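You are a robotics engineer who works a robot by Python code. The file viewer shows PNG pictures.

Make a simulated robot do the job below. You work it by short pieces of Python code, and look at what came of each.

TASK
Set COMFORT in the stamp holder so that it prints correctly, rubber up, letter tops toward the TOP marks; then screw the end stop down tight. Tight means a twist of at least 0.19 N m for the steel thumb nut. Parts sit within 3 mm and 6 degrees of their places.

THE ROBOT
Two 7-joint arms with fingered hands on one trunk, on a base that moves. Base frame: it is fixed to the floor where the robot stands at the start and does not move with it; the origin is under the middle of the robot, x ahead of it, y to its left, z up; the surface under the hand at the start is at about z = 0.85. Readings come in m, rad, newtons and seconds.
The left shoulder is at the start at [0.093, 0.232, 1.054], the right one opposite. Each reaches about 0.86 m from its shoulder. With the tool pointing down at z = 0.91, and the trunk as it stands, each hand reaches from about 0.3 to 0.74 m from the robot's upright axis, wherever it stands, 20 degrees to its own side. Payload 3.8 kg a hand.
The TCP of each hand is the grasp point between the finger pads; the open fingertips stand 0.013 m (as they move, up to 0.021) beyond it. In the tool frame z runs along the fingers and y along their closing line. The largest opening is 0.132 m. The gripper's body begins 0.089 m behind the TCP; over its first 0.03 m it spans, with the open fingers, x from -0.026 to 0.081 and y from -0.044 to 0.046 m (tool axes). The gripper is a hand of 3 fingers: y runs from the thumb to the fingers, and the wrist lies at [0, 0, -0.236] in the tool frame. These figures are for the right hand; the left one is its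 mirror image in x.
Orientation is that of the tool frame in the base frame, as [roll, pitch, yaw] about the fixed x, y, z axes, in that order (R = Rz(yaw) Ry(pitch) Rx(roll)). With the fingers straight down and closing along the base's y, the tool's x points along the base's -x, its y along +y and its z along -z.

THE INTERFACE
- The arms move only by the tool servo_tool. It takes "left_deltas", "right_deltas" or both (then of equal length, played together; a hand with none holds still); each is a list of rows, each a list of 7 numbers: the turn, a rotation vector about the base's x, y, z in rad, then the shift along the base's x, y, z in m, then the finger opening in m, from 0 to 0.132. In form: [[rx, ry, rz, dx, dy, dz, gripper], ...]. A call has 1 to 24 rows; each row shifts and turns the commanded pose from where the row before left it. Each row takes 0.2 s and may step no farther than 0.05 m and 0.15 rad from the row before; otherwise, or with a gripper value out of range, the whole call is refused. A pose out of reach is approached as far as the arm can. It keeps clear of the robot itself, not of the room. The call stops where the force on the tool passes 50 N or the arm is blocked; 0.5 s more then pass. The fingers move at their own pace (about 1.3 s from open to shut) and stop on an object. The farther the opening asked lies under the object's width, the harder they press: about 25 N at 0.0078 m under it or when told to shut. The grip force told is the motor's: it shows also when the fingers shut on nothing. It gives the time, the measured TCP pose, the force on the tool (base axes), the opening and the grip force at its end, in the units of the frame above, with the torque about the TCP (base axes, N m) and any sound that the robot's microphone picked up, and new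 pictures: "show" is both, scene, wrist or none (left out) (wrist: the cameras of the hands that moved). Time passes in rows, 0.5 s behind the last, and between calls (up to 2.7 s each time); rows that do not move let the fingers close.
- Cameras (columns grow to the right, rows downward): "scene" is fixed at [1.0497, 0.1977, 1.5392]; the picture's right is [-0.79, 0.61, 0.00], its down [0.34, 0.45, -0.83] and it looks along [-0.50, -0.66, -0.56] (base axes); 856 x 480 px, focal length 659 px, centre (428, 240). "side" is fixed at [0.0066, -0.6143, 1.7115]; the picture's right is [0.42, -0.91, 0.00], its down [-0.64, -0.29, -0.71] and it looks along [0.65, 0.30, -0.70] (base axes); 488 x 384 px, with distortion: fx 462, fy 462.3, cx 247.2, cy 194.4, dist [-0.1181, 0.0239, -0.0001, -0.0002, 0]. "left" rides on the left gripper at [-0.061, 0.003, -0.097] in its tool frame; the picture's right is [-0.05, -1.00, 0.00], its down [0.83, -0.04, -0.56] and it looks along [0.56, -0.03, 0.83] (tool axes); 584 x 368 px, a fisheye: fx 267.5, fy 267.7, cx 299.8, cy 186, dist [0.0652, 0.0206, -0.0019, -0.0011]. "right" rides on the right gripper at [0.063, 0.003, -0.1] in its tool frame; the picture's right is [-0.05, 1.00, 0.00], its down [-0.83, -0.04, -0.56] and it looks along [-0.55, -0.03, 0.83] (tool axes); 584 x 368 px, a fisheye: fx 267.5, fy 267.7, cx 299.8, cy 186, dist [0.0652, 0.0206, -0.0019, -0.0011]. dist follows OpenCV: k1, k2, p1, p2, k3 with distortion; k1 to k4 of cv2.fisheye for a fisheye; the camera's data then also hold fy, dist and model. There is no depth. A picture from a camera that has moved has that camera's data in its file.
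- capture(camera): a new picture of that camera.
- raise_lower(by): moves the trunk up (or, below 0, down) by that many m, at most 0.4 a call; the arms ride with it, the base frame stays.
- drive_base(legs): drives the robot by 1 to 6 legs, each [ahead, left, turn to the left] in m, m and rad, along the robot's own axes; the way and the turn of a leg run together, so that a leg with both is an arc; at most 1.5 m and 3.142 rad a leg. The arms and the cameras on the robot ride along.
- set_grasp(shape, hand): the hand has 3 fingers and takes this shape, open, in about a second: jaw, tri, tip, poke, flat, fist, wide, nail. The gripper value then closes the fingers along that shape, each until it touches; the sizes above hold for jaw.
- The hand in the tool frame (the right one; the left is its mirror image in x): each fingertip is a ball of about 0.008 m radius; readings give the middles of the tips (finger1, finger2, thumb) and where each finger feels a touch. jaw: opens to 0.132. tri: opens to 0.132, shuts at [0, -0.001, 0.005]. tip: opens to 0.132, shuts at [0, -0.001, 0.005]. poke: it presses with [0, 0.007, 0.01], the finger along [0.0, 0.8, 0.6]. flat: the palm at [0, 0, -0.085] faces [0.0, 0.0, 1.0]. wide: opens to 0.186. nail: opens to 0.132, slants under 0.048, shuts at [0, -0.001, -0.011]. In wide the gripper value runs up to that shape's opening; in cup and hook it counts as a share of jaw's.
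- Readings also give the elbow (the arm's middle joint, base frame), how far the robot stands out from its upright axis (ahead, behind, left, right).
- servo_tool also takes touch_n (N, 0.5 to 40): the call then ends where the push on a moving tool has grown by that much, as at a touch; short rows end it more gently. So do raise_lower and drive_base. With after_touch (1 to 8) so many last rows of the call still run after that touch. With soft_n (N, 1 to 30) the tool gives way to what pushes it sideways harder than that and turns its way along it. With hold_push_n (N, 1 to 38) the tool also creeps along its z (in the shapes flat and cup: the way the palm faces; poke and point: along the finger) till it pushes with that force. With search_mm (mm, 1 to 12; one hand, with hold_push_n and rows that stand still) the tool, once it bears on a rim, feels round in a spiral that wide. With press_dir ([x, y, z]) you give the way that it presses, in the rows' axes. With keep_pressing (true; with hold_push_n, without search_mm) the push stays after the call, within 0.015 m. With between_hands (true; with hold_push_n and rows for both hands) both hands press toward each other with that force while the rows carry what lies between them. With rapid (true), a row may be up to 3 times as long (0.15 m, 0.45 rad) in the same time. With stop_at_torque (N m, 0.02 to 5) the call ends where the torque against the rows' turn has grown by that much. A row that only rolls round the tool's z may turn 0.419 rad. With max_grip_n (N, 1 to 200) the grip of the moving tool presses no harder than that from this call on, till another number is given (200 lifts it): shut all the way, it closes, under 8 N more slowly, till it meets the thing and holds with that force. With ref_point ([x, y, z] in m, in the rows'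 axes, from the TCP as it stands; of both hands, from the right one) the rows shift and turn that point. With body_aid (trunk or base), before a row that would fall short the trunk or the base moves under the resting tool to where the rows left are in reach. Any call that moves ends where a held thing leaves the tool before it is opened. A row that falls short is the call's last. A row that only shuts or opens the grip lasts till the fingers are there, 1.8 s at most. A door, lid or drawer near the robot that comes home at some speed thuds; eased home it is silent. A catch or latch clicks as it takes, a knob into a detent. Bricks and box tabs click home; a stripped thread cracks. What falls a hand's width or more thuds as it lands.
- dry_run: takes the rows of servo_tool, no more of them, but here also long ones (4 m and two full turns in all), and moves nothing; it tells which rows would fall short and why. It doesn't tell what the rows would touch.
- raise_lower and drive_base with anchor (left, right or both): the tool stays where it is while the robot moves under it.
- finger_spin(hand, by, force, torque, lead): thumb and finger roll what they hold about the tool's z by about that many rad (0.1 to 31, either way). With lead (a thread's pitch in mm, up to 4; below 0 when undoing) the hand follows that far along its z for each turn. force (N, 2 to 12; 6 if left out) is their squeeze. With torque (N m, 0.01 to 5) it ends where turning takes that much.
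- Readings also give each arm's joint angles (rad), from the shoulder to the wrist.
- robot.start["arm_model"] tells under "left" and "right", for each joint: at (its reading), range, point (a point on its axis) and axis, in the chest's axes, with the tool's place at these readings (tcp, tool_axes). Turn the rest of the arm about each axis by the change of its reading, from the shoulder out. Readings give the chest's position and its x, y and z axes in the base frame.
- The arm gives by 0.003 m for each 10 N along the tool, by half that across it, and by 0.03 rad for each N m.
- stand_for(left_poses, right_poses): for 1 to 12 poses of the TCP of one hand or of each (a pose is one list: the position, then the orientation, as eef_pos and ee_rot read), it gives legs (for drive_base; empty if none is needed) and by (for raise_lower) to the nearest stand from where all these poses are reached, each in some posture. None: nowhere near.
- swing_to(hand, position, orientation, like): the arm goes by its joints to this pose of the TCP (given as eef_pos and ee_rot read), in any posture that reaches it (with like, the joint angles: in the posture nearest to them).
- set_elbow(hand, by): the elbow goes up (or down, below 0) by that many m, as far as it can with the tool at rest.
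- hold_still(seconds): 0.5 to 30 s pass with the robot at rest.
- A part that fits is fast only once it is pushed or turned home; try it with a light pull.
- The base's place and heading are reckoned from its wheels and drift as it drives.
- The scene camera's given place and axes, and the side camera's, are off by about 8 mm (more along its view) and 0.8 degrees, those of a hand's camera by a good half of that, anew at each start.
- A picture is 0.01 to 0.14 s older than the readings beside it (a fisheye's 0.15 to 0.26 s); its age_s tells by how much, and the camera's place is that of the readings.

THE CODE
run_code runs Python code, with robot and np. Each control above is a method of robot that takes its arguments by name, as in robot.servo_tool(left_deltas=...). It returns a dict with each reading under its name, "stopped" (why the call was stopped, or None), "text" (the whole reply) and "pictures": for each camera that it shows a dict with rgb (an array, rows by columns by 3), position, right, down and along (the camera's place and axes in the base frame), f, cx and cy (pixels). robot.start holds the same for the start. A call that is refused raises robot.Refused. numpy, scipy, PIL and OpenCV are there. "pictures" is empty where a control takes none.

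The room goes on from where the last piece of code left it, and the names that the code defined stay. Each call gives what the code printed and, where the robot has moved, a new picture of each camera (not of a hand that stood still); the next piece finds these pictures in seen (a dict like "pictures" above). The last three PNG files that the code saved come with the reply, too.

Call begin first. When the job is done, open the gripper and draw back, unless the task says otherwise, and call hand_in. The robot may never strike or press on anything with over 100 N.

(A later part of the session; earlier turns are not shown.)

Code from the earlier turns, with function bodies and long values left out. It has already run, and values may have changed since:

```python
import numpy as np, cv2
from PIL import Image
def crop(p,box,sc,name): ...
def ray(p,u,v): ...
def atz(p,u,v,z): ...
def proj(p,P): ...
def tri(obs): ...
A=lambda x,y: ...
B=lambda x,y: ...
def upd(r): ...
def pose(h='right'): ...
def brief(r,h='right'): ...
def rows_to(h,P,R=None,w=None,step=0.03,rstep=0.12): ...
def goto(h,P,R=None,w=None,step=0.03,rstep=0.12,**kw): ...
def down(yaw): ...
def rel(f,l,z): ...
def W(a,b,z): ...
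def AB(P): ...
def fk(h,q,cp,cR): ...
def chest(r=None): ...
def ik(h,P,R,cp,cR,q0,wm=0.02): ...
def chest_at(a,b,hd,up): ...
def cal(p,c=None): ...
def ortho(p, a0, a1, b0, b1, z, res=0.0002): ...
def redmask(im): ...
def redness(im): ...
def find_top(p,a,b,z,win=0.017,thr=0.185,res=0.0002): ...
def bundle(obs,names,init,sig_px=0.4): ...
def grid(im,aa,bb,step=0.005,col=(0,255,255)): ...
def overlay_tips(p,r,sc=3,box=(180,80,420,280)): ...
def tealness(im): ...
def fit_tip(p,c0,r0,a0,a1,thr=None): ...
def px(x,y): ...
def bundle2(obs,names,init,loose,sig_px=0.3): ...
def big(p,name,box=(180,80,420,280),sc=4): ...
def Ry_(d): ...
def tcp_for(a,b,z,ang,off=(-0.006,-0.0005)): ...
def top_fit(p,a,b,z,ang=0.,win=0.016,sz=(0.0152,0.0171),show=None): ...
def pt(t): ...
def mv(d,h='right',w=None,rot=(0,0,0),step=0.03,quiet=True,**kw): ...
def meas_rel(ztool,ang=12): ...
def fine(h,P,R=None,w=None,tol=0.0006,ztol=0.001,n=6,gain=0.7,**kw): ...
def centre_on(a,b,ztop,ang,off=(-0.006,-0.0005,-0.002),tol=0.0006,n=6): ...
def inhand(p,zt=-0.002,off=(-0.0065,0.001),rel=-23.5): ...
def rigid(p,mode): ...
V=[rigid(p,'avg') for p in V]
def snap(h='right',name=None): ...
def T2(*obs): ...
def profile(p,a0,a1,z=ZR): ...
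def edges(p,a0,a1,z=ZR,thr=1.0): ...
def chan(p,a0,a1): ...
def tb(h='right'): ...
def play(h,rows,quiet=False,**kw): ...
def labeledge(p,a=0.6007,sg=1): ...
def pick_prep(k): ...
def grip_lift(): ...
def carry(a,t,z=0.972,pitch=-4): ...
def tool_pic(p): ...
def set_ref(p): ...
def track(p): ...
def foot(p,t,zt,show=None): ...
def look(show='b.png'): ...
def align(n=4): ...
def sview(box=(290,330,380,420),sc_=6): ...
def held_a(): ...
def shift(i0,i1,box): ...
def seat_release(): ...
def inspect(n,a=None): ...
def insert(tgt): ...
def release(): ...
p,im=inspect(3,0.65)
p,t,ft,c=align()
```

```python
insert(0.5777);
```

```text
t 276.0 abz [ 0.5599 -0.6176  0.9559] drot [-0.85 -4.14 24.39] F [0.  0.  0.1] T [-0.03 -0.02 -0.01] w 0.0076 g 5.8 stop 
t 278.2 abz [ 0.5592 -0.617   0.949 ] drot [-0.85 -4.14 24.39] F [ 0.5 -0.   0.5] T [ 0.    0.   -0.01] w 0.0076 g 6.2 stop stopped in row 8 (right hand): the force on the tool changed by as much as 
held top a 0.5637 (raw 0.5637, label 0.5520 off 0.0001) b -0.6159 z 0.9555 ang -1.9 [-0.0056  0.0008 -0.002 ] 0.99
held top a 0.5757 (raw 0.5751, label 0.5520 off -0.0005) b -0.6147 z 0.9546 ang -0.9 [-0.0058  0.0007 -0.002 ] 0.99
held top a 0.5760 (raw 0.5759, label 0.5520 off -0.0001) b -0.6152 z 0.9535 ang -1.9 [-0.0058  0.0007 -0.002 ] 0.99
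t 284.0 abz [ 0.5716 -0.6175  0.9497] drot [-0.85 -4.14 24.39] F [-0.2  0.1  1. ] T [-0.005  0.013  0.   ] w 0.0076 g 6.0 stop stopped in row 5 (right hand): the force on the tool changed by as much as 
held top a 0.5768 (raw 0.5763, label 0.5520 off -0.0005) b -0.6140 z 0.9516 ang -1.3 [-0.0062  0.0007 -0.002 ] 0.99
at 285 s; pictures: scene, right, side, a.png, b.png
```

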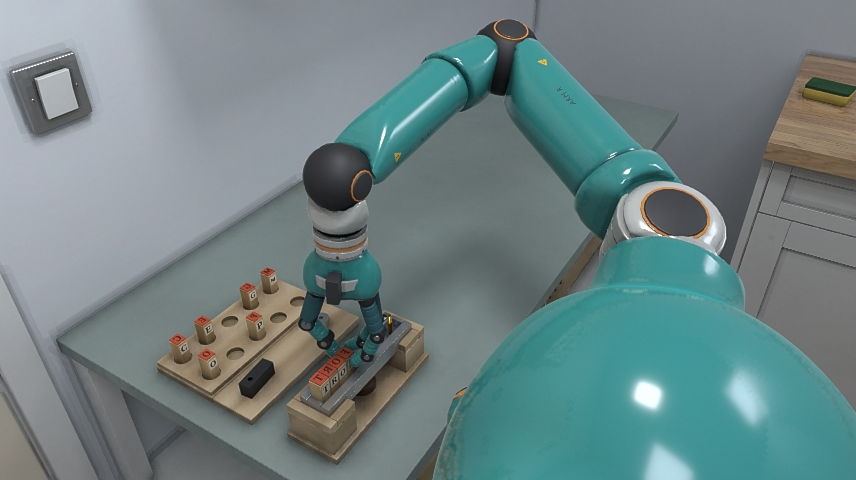

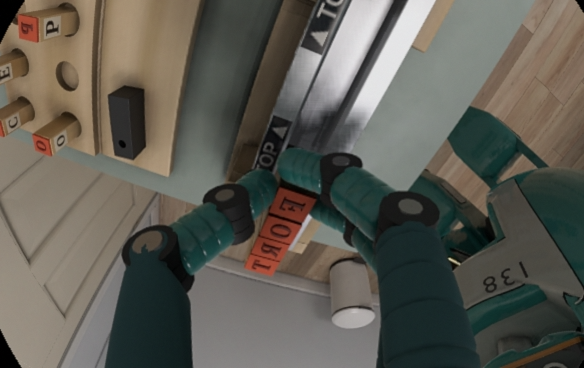

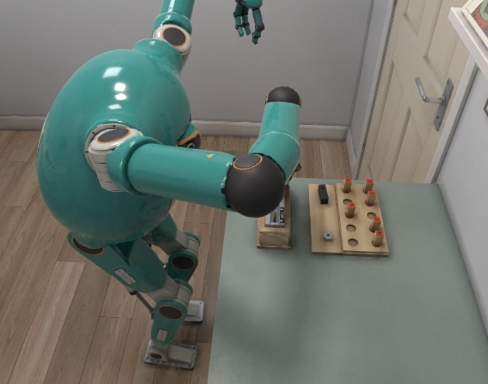

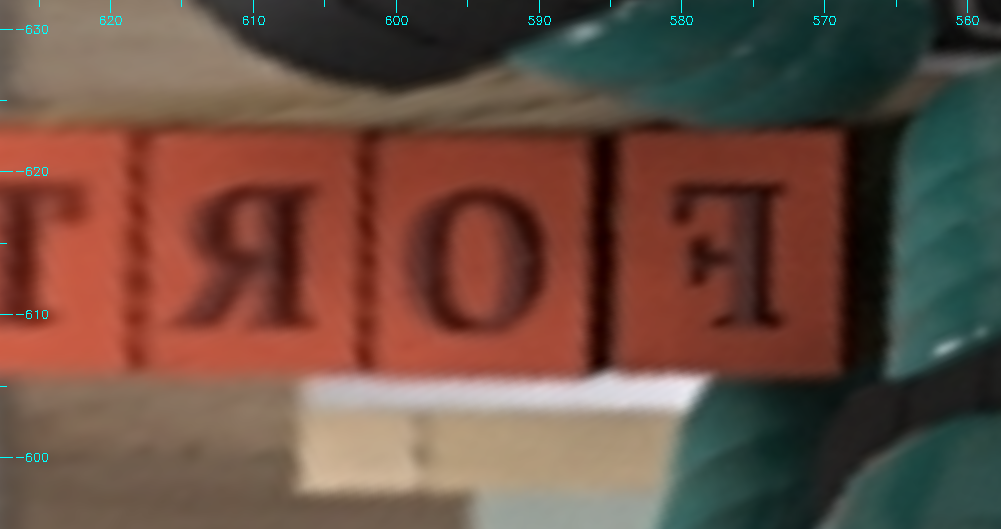

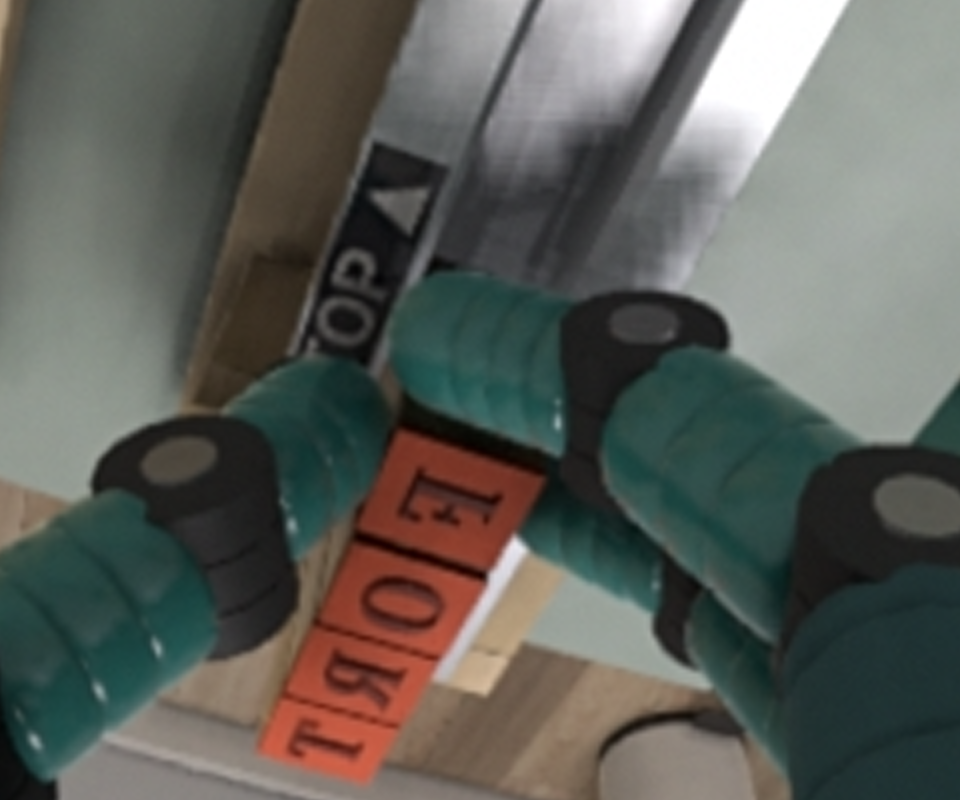

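```python
def cycle(n,k,a_in,a_insp):
    release()
    p,im=inspect(n,a_insp)
    pick_prep(k); t=grip_lift(); set_ref(V[-1]); t=track(V[-1])
    carry(a_in,t)
    p,t,ft,c=align()
    e=np.hstack([np.array(Image.open('a.png'))[:402],np.array(Image.open('b.png'))[:402]])
    Image.fromarray(e).save('e.png'); Image.fromarray(im).save('f.png'); big(p,'c.png')
cycle(4,'M',0.547,0.635)
```

```text
t 287.7 abz [ 0.569  -0.6194  0.9837] drot [-0.85 -4.14 24.39] F [0.2 0.2 0.3] T [ 0.028 -0.012 -0.02 ] w 0.0328 g 0.1 stop 
label off -0.0008499999999994623 cam [ 0.5696 -0.6113  1.0849]
a 0.4620 b -0.8571 ang -0.4 w 15.8 h 17.3 tool [-0.0086 -0.0003  0.0266] [ 0.   0.   0.3 -0.2]
t 295.9 abz [ 0.4602 -0.8603  0.9023] drot [ 0.04 -0.05 22.28] F [ 0.6 -0.6  0.1] T [ 0.018 -0.008  0.   ] w 0.0352 g 0.0 stop 
a 0.4621 b -0.8564 ang -0.3 w 16.5 h 17.4 tool [-0.0063  0.002  -0.0017] [ 5.1 -0.3  0.4 -0.4]
a 0.4619 b -0.8570 ang -2.5 w 16.8 h 18.0 tool [-0.006   0.0014 -0.002 ] [ 7.  -1.3 -6.2  0.8]
rel -24.738415527375217 [None, [-0.0082, 0.0088, 0.005], [-0.0036, -0.008, 0.0043]]
t 303.0 abz [ 0.4574 -0.861   0.9036] drot [ 0.04 -0.05 22.28] F [-0.1  0.1  0.8] T [0.021 0.024 0.01 ] w 0.0095 g 6.4 stop 
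t 305.3 abz [ 0.4564 -0.8598  0.9998] drot [-0.06 -0.19 22.28] F [ 0.6  0.1 -0.5] T [-0.015  0.017  0.02 ] w 0.0094 g 5.6 stop 
a 0.4614 b -0.8571 ang -2.0 w 16.1 h 18.0 tool [-0.0055  0.0014 -0.002 ] [ 0.1 -0.2 -6.1  1.4]
rel -24.242545137406424 [None, [-0.0091, 0.0091, 0.0061], [-0.0027, -0.0083, 0.0039]]
t 310.9 abz [ 0.5415 -0.6172  0.9707] drot [-0.47 -4.24 24.52] F [-0.2 -0.  -0.5] T [ 0.    0.   -0.02] w 0.009 g 6.1 stop 
top a 0.5462 b -0.6137 ang 0.7 | foot centre a 0.5510 b -0.6147 z 0.9279 | channel [-0.6137 -0.6131 -0.6134] tool [-0.0056  0.0014 -0.002 ] score 0.96
top a 0.5457 b -0.6144 ang 0.6 | foot centre a 0.5505 b -0.6148 z 0.9281 | channel [-0.6145 -0.6136 -0.614 ] tool [-0.0056  0.0014 -0.002 ] score 0.97
at 312 s; pictures: scene, right, side, e.png, f.png, c.png
```

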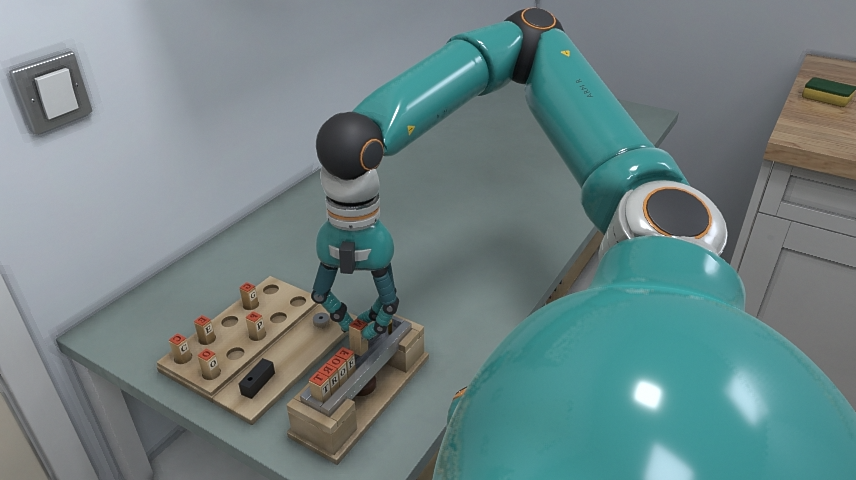

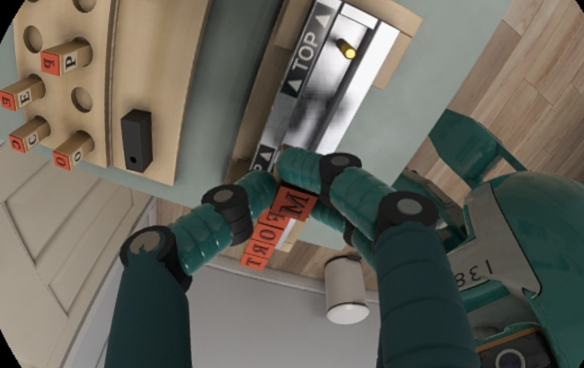

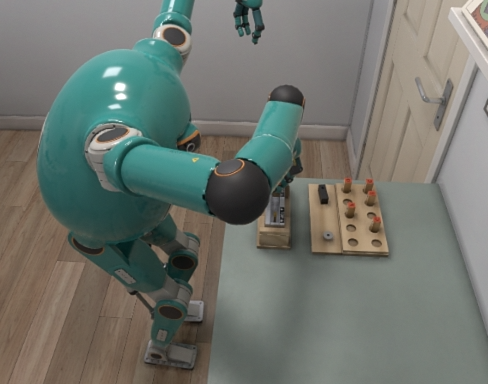

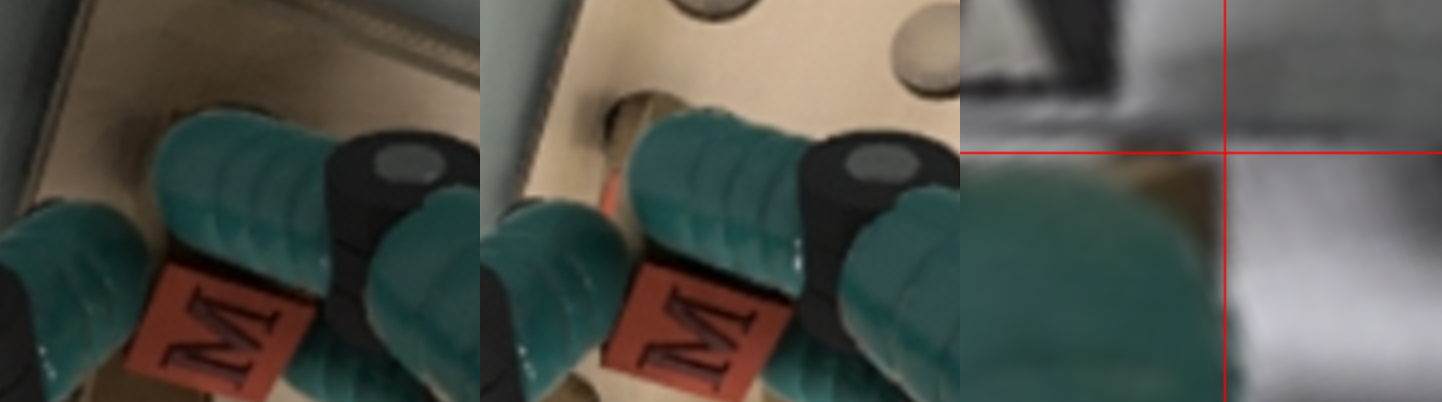

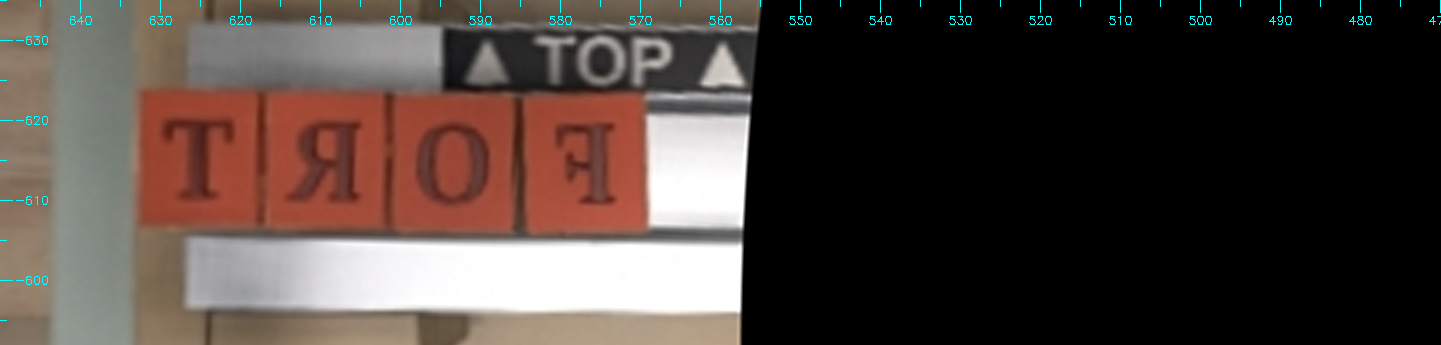

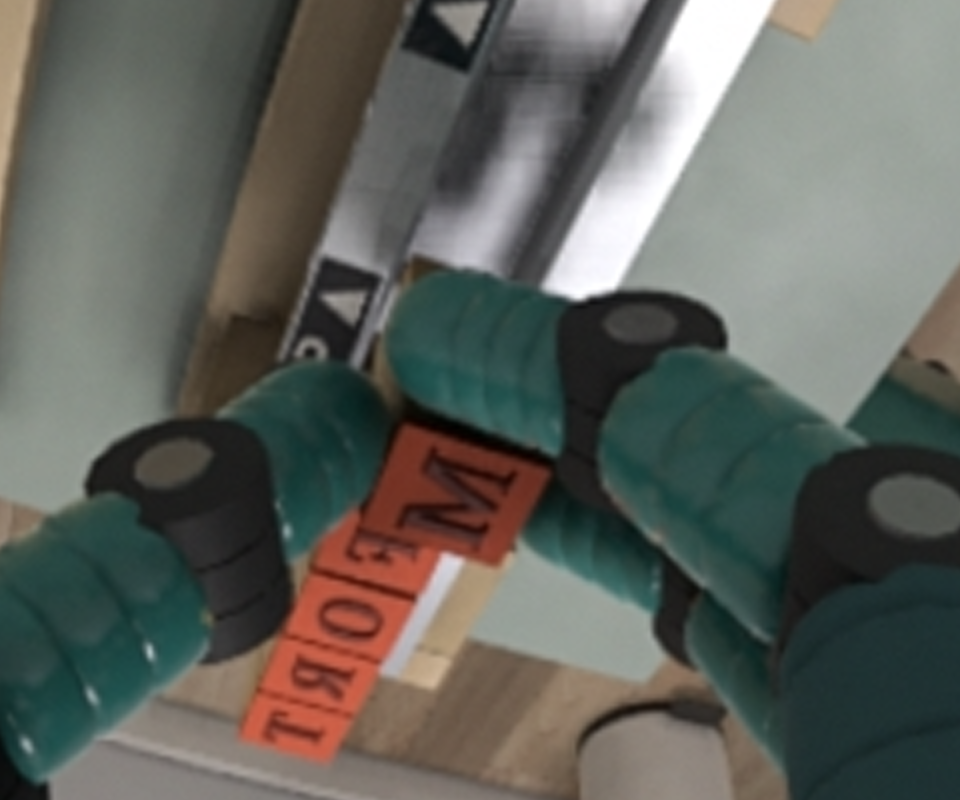

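```python
insert(0.5618);
```

```text
t 314.3 abz [ 0.5444 -0.6153  0.9556] drot [ 0.11 -4.47 24.42] F [ 0.4 -1.5 -0.2] T [-0.041  0.006  0.   ] w 0.009 g 6.6 stop 
t 316.9 abz [ 0.5421 -0.6161  0.9485] drot [ 0.11 -4.47 24.42] F [ 0.4 -0.4  0.5] T [ 0.005 -0.013  0.   ] w 0.009 g 5.6 stop stopped in row 10 (right hand): the force on the tool changed by as much as
held top a 0.5466 (raw 0.5464, label 0.5172 off -0.0002) b -0.6150 z 0.9525 ang -1.3 [-0.0054  0.001  -0.002 ] 0.96
held top a 0.5602 (raw 0.5584, label 0.5520 off -0.0017) b -0.6132 z 0.9545 ang 0.2 [-0.0057  0.0011 -0.002 ] 0.96
t 321.9 abz [ 0.554  -0.6157  0.9483] drot [ 0.16 -4.4  24.53] F [-0.4  0.1  0.6] T [-0.018  0.008  0.02 ] w 0.009 g 6.1 stop stopped in row 6 (right hand): the force on the tool changed by as much as 
held top a 0.5598 (raw 0.5582, label 0.5520 off -0.0016) b -0.6130 z 0.9504 ang -0.4 [-0.006  0.001 -0.002] 0.96
at 322 s; pictures: scene, right, side, a.png, b.png
```

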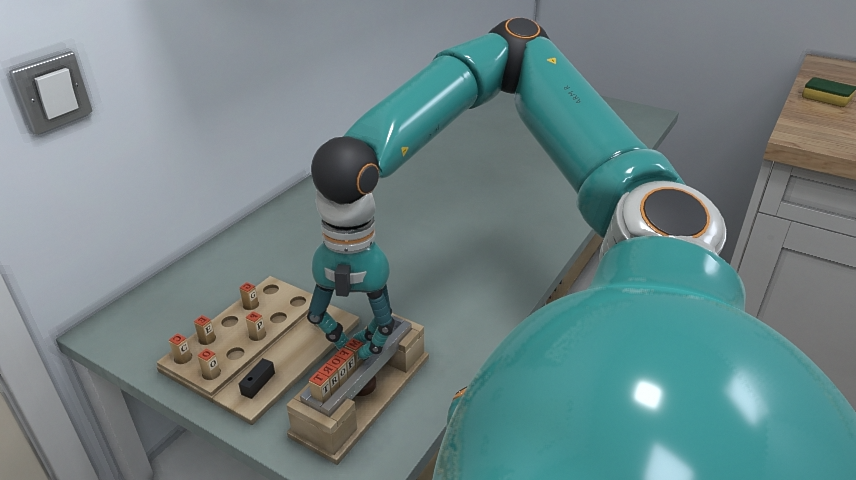

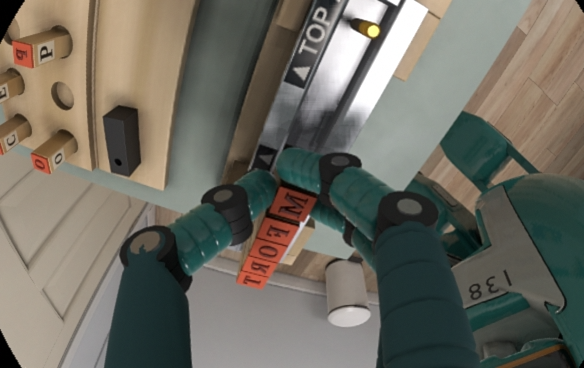

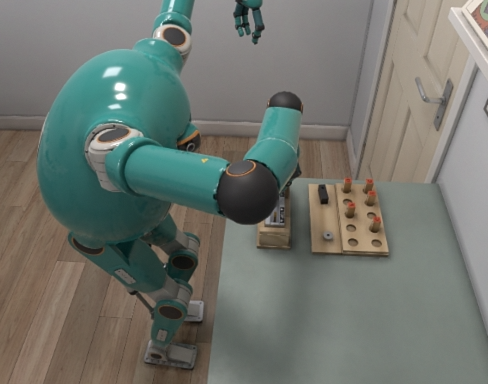

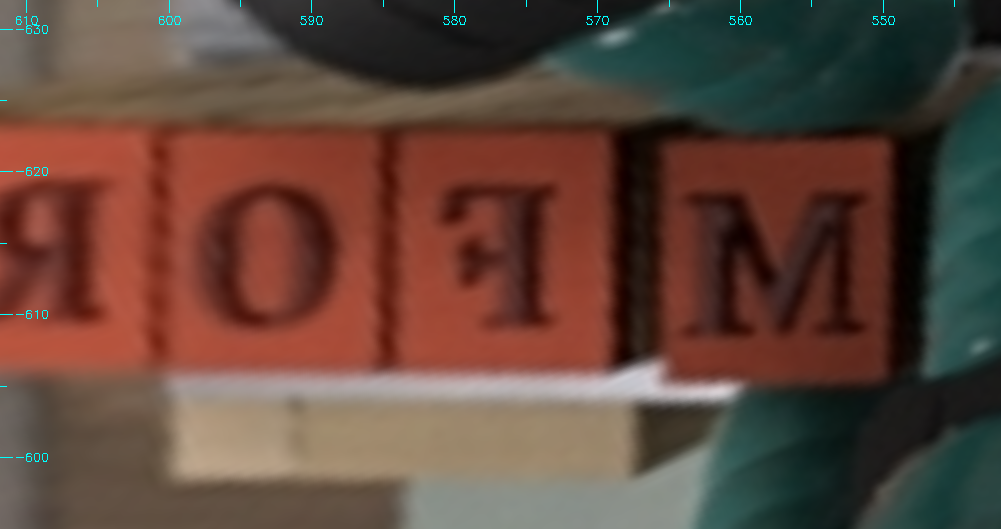

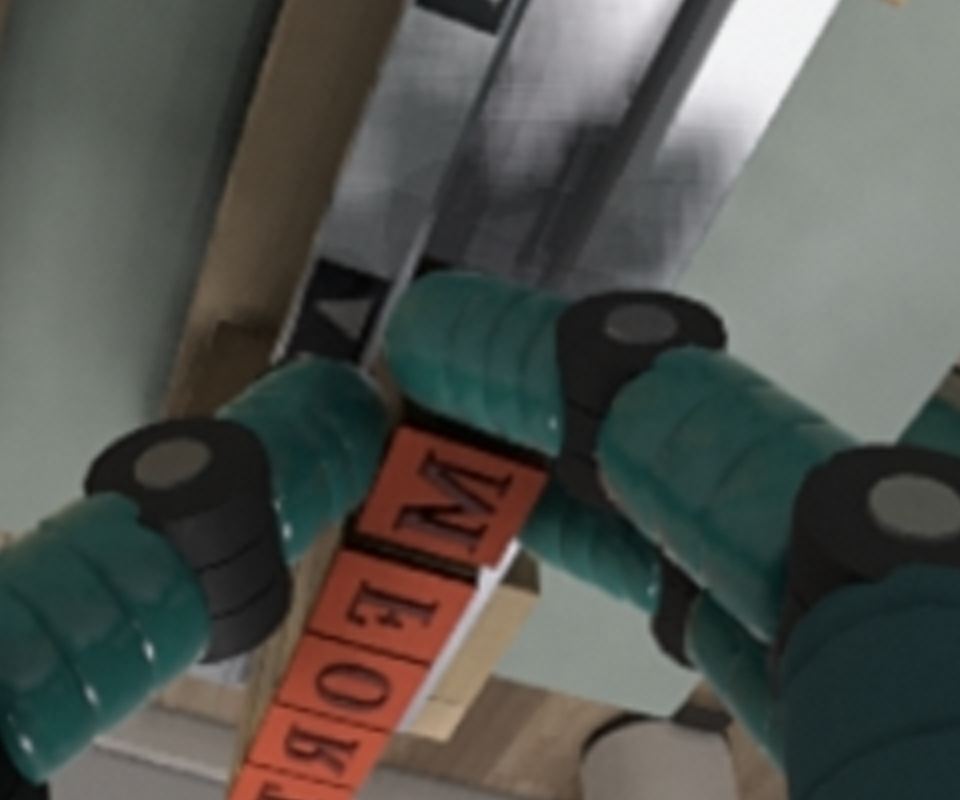

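```python
def nudge(d,tgt):
    mv((0,0,0.002)); held_a()
    mv((d,0,0),step=0.001,touch_n=2); held_a()
    r=mv((0,0,-0.005),step=0.001,touch_n=1.2); tb(); a_,t,p=held_a()
    Image.fromarray(grid(*ortho(cal(p),tgt-0.02,tgt+0.05,-0.632,-0.595,0.9515,0.00007))).save('a.png'); big(p,'b.png')
nudge(0.0018,0.5618)
```

```text
held top a 0.5593 (raw 0.5577, label 0.5520 off -0.0016) b -0.6139 z 0.9508 ang 0.2 [-0.0058  0.0011 -0.002 ] 0.96
held top a 0.5608 (raw 0.5611, label 0.5520 off 0.0003) b -0.6136 z 0.9514 ang 0.2 [-0.0059  0.001  -0.002 ] 0.96
t 325.8 abz [ 0.5549 -0.6173  0.9469] drot [ 0.16 -4.4  24.53] F [-0.5  0.5  1.3] T [-0.004 -0.009  0.   ] w 0.009 g 6.3 stop stopped in row 3 (right hand): the force on the tool changed by as much as 
held top a 0.5614 (raw 0.5603, label 0.5520 off -0.0011) b -0.6140 z 0.9494 ang 0.2 [-0.006  0.001 -0.002] 0.96
at 326 s; pictures: scene, side, a.png, b.png
```

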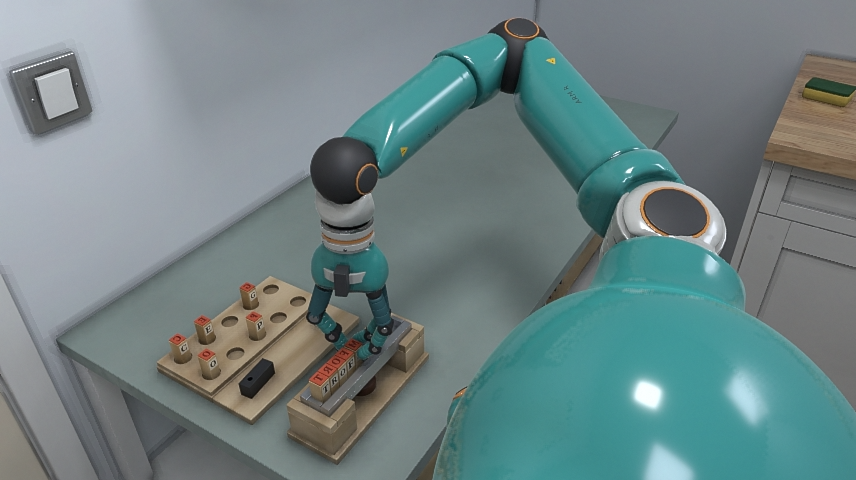

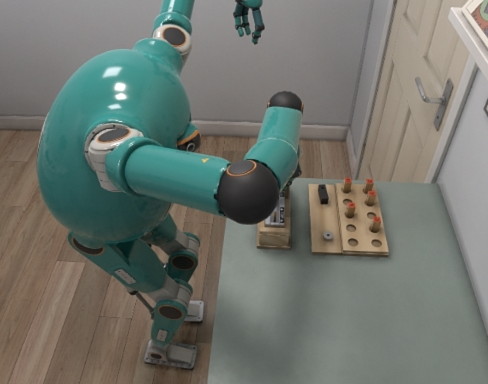

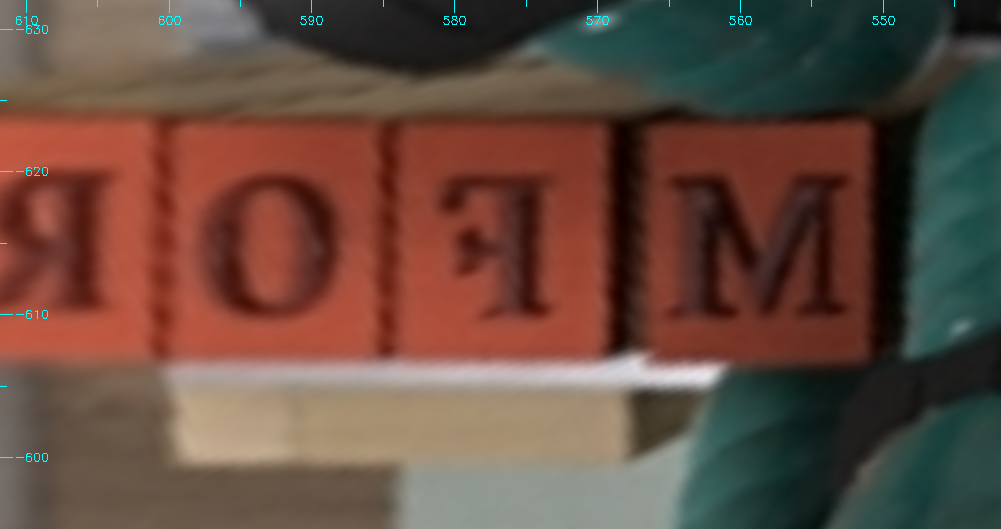

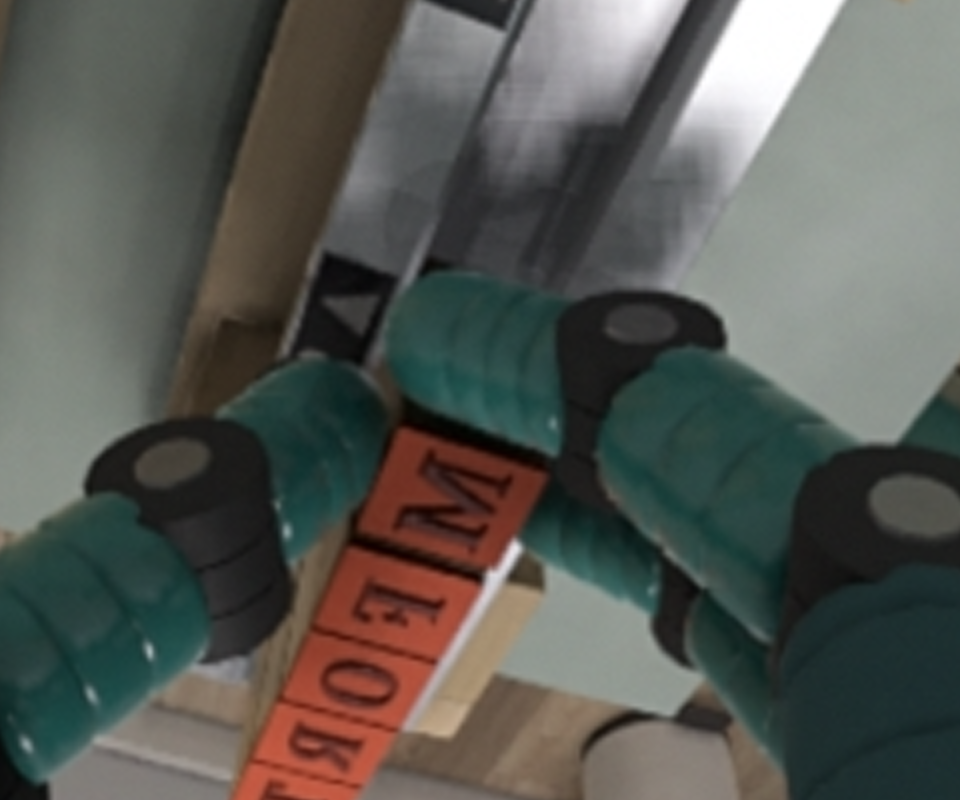

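```python
cycle(5,'O1',0.531,0.615)
```

```text
t 329.3 abz [ 0.5551 -0.6166  0.9825] drot [ 0.16 -4.4  24.53] F [-0.2  0.6 -0.3] T [0.004 0.009 0.01 ] w 0.0347 g 0.1 stop 
label off -0.00029999999999952287 cam [ 0.5479 -0.6125  1.0888]
a 0.6377 b -0.8017 ang -0.4 w 15.6 h 17.0 tool [-0.0061 -0.0026  0.0235] [-0.2  0.2  0.4 -0.1]
t 336.1 abz [ 0.632  -0.8045  0.9033] drot [-0.27  0.01 21.94] F [-1.  -0.8  0.3] T [-0.008 -0.018  0.   ] w 0.0335 g 0.0 stop 
a 0.6373 b -0.8007 ang -0.4 w 15.7 h 17.2 tool [-0.006   0.0018 -0.0022] [-0.3 -0.7  0.3  0.4]
a 0.6376 b -0.8018 ang -3.1 w 15.9 h 17.8 tool [-0.0059  0.0007 -0.002 ] [ 0.2 -0.2 -7.   1.9]
rel -24.958270846454006 [None, [-0.0093, 0.0089, 0.0051], [-0.003, -0.0078, 0.0044]]
t 339.4 abz [ 0.632  -0.8043  0.9033] drot [-0.25 -0.11 21.94] F [ 0.1 -0.  -0.2] T [-0.009  0.004 -0.02 ] w 0.009 g 6.4 stop 
t 341.6 abz [ 0.6333 -0.8054  0.9993] drot [-0.25 -0.11 21.94] F [-0.6 -0.1 -0.3] T [-0.004 -0.009  0.   ] w 0.009 g 6.1 stop 
a 0.6390 b -0.8018 ang -3.4 w 15.9 h 17.9 tool [-0.006   0.0005 -0.002 ] [-0.  -0.1 -5.6  1.8]
rel -25.21625167922227 [None, [-0.0089, 0.0085, 0.0047], [-0.0032, -0.0077, 0.0041]]
t 346.4 abz [ 0.525  -0.6162  0.9728] drot [-1.05 -3.91 25.42] F [-0.5 -0.2 -0.6] T [-0.022 -0.001 -0.06 ] w 0.0082 g 6.1 stop 
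top a 0.5306 b -0.6150 ang -2.0 | foot centre a 0.5351 b -0.6140 z 0.9294 | channel [-0.6141 -0.6132 -0.6135] tool [-0.0058 -0.0005 -0.002 ] score 0.98
top a 0.5305 b -0.6140 ang -0.4 | foot centre a 0.5353 b -0.6140 z 0.9295 | channel [-0.6138 -0.613  -0.6133] tool [-0.0058 -0.0005 -0.002 ] score 0.98
at 348 s; pictures: scene, right, side, e.png, f.png, c.png
```

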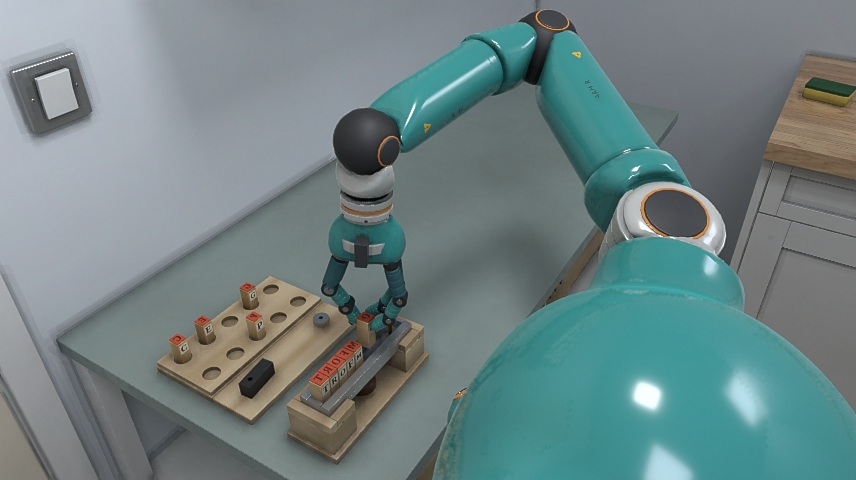

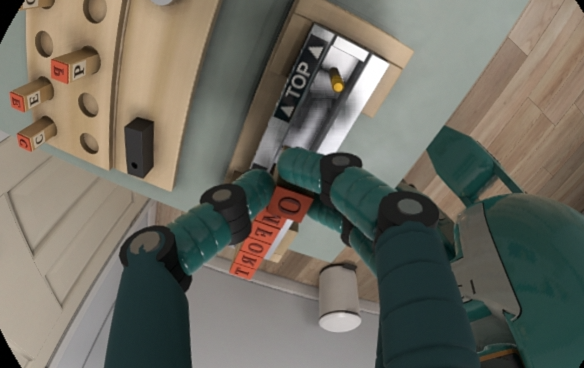

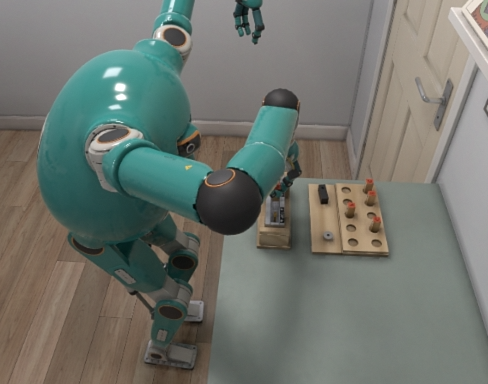

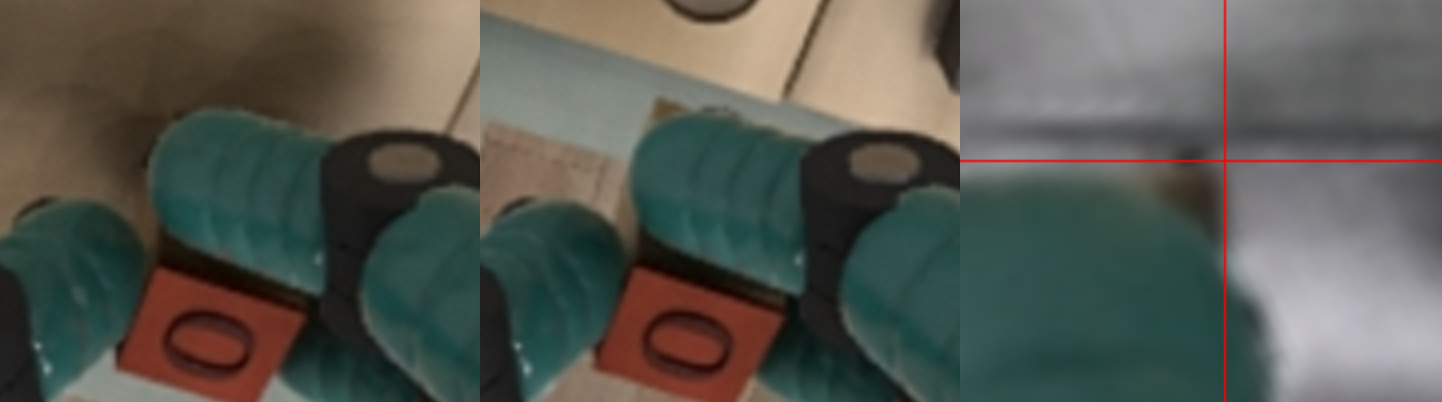

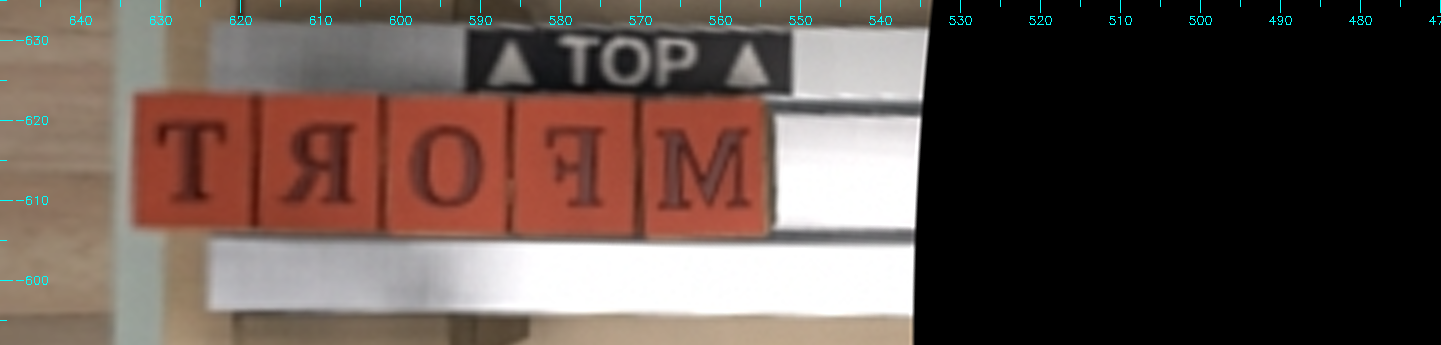

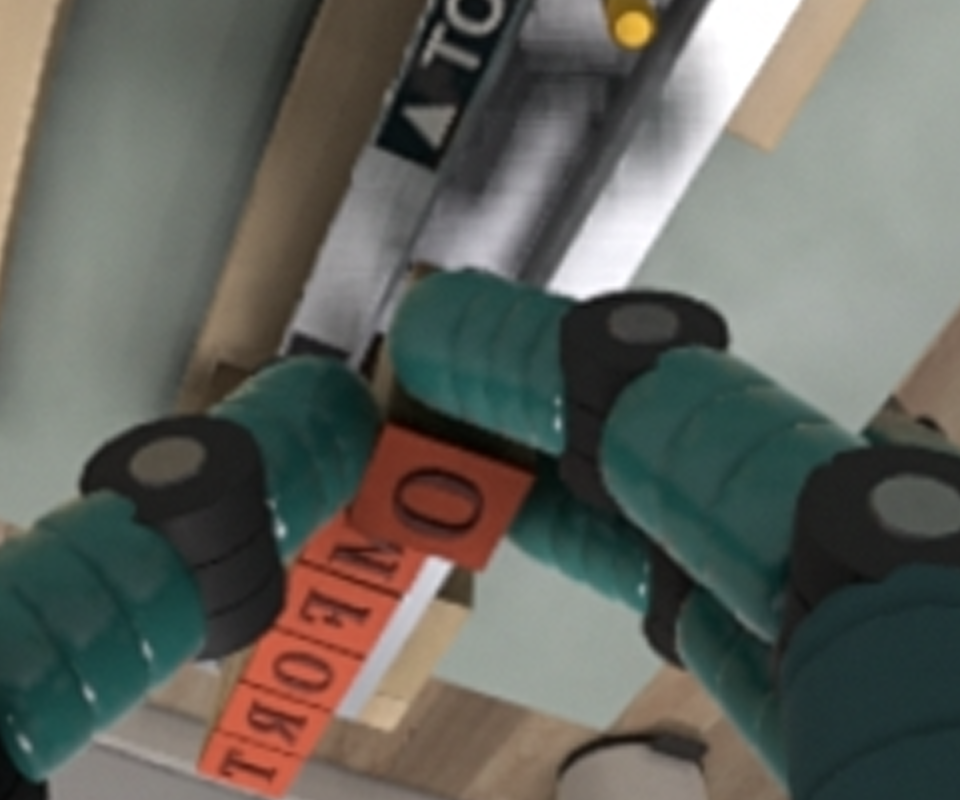

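```python
insert(0.5462);
```

```text
t 349.7 abz [ 0.523  -0.6162  0.9563] drot [-2.1  -3.78 27.  ] F [0.2 0.5 1.1] T [-0.022 -0.001  0.04 ] w 0.0082 g 5.4 stop 
t 352.2 abz [ 0.525  -0.6155  0.9479] drot [-2.1  -3.78 27.  ] F [ 0.  -0.7  0.7] T [ 0.013  0.005 -0.03 ] w 0.0081 g 6.2 stop stopped in row 10 (right hand): the force on the tool changed by as much as
held top a 0.5298 (raw 0.5284, label 0.5172 off -0.0014) b -0.6131 z 0.9537 ang -0.0 [-0.0062 -0.0006 -0.002 ] 0.97
held top a 0.5445 (raw 0.5452, label 0.5172 off 0.0007) b -0.6141 z 0.9541 ang 1.6 [-0.007  -0.0011 -0.002 ] 0.91
t 357.1 abz [ 0.5384 -0.6153  0.9465] drot [-2.11 -3.72 27.01] F [ 0.5 -0.9  0.3] T [-0.016 -0.037  0.   ] w 0.0081 g 5.3 stop stopped in row 6 (right hand): the force on the tool changed by as much as 
held top a 0.5449 (raw 0.5443, label 0.5172 off -0.0006) b -0.6136 z 0.9494 ang 0.1 [-0.0067 -0.001  -0.002 ] 0.96
at 358 s; pictures: scene, right, side, a.png, b.png
```

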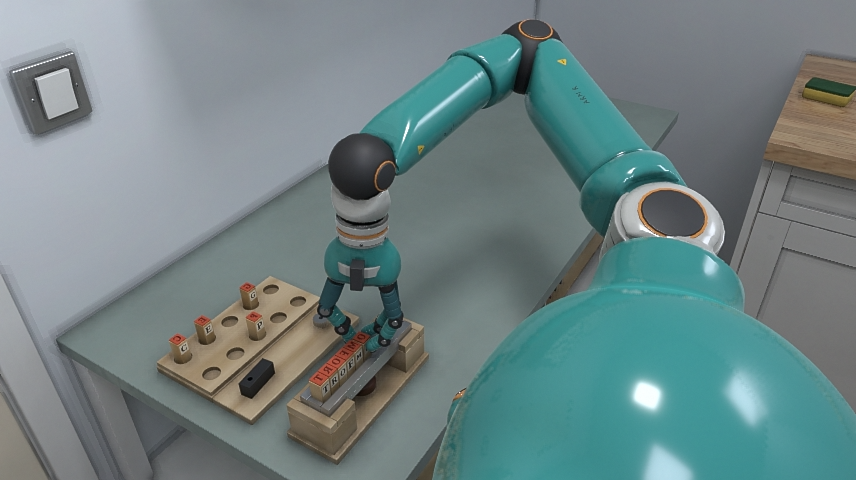

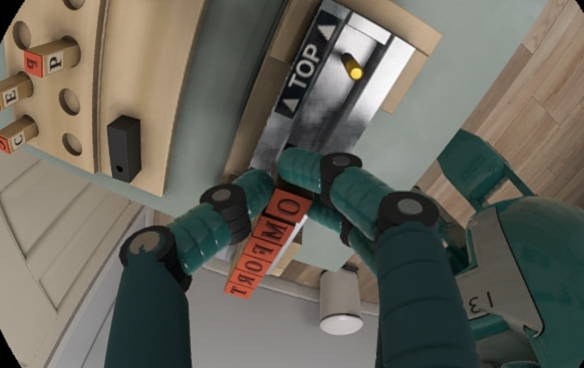

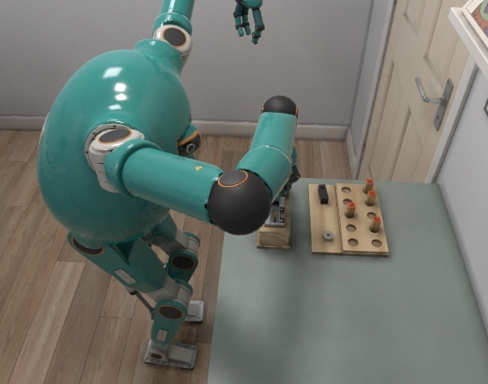

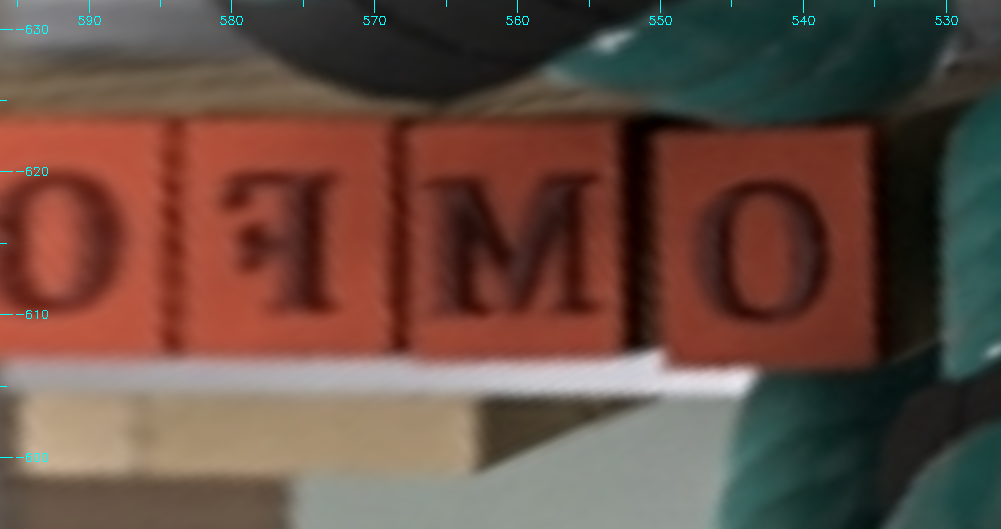

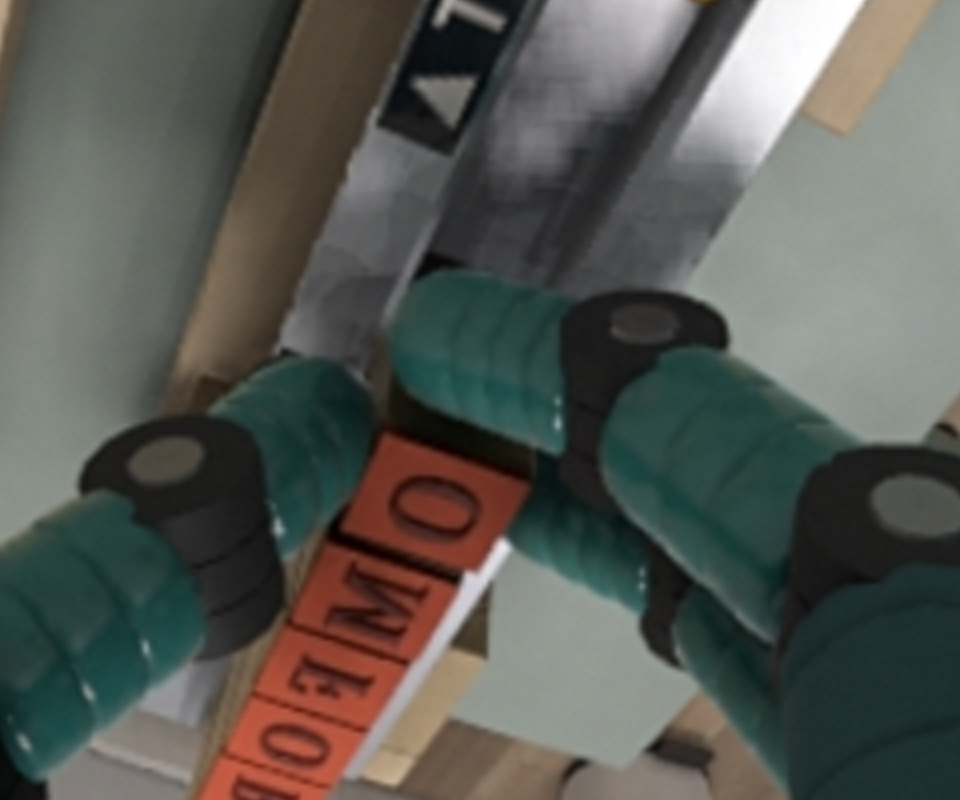

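```python
cycle(6,'C',0.5175,0.60)
```

```text
t 360.7 abz [ 0.5375 -0.6149  0.9828] drot [-2.11 -3.72 27.01] F [0.3 0.9 0.4] T [-0.013 -0.005  0.   ] w 0.0332 g 0.1 stop 
label off -0.0008499999999994623 cam [ 0.5319 -0.6138  1.0847]
a 0.6371 b -0.8574 ang -0.7 w 15.6 h 17.0 tool [-0.0057 -0.0002  0.0246] [ 0.  -0.2  0.6 -0.1]
t 368.5 abz [ 0.6332 -0.8609  0.9031] drot [ 0.16 -0.03 22.17] F [-0.2 -0.   0.4] T [-0.001  0.022 -0.04 ] w 0.0348 g 0.1 stop 
a 0.6378 b -0.8578 ang -0.4 w 15.8 h 17.3 tool [-0.0063  0.0016 -0.0018] [-0.5 -0.1  0.   0.3]
a 0.6371 b -0.8561 ang -1.1 w 15.8 h 17.7 tool [-0.0064  0.0034 -0.002 ] [ 1.4  1.1 -8.  -1. ]
rel -23.234568453532752 [None, [-0.0089, 0.0117, 0.0047], [-0.0035, -0.0046, 0.0034]]
t 372.0 abz [ 0.6331 -0.861   0.9033] drot [ 0.1  -0.04 22.17] F [-0.5 -0.6  0.9] T [-0.008 -0.018 -0.01 ] w 0.0084 g 6.2 stop 
t 374.2 abz [ 0.6315 -0.8609  1.0003] drot [ 0.11 -0.1  22.17] F [0.2 0.2 0.3] T [ 0.026  0.011 -0.02 ] w 0.0077 g 6.0 stop 
a 0.6361 b -0.8558 ang -2.1 w 15.8 h 17.8 tool [-0.0063  0.0027 -0.002 ] [ 0.3  0.3 -6.8 -0.3]
rel -24.225736566362368 [None, [-0.0083, 0.011, 0.0054], [-0.0032, -0.0058, 0.0037]]
t 379.6 abz [ 0.5146 -0.6193  0.9707] drot [-0.75 -4.06 24.34] F [-0.3  0.2  1. ] T [ 0.018 -0.008  0.01 ] w 0.0077 g 5.8 stop 
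top a 0.5194 b -0.6143 ang 0.2 | foot centre a 0.5230 b -0.6152 z 0.9286 | channel [-0.6145 -0.6137 -0.614 ] tool [-0.0064  0.0026 -0.002 ] score 0.98
top a 0.5175 b -0.6140 ang 0.6 | foot centre a 0.5209 b -0.6145 z 0.9298 | channel [-0.6138 -0.6128 -0.6131] tool [-0.0064  0.0026 -0.002 ] score 0.98
top a 0.5180 b -0.6140 ang 0.1 | foot centre a 0.5218 b -0.6145 z 0.9292 | channel [-0.6144 -0.6133 -0.6136] tool [-0.0064  0.0026 -0.002 ] score 0.98
top a 0.5188 b -0.6140 ang 0.1 | foot centre a 0.5228 b -0.6144 z 0.9292 | channel [-0.6145 -0.6138 -0.6141] tool [-0.0064  0.0026 -0.002 ] score 0.98
at 383 s; pictures: scene, right, side, e.png, f.png, c.png
```

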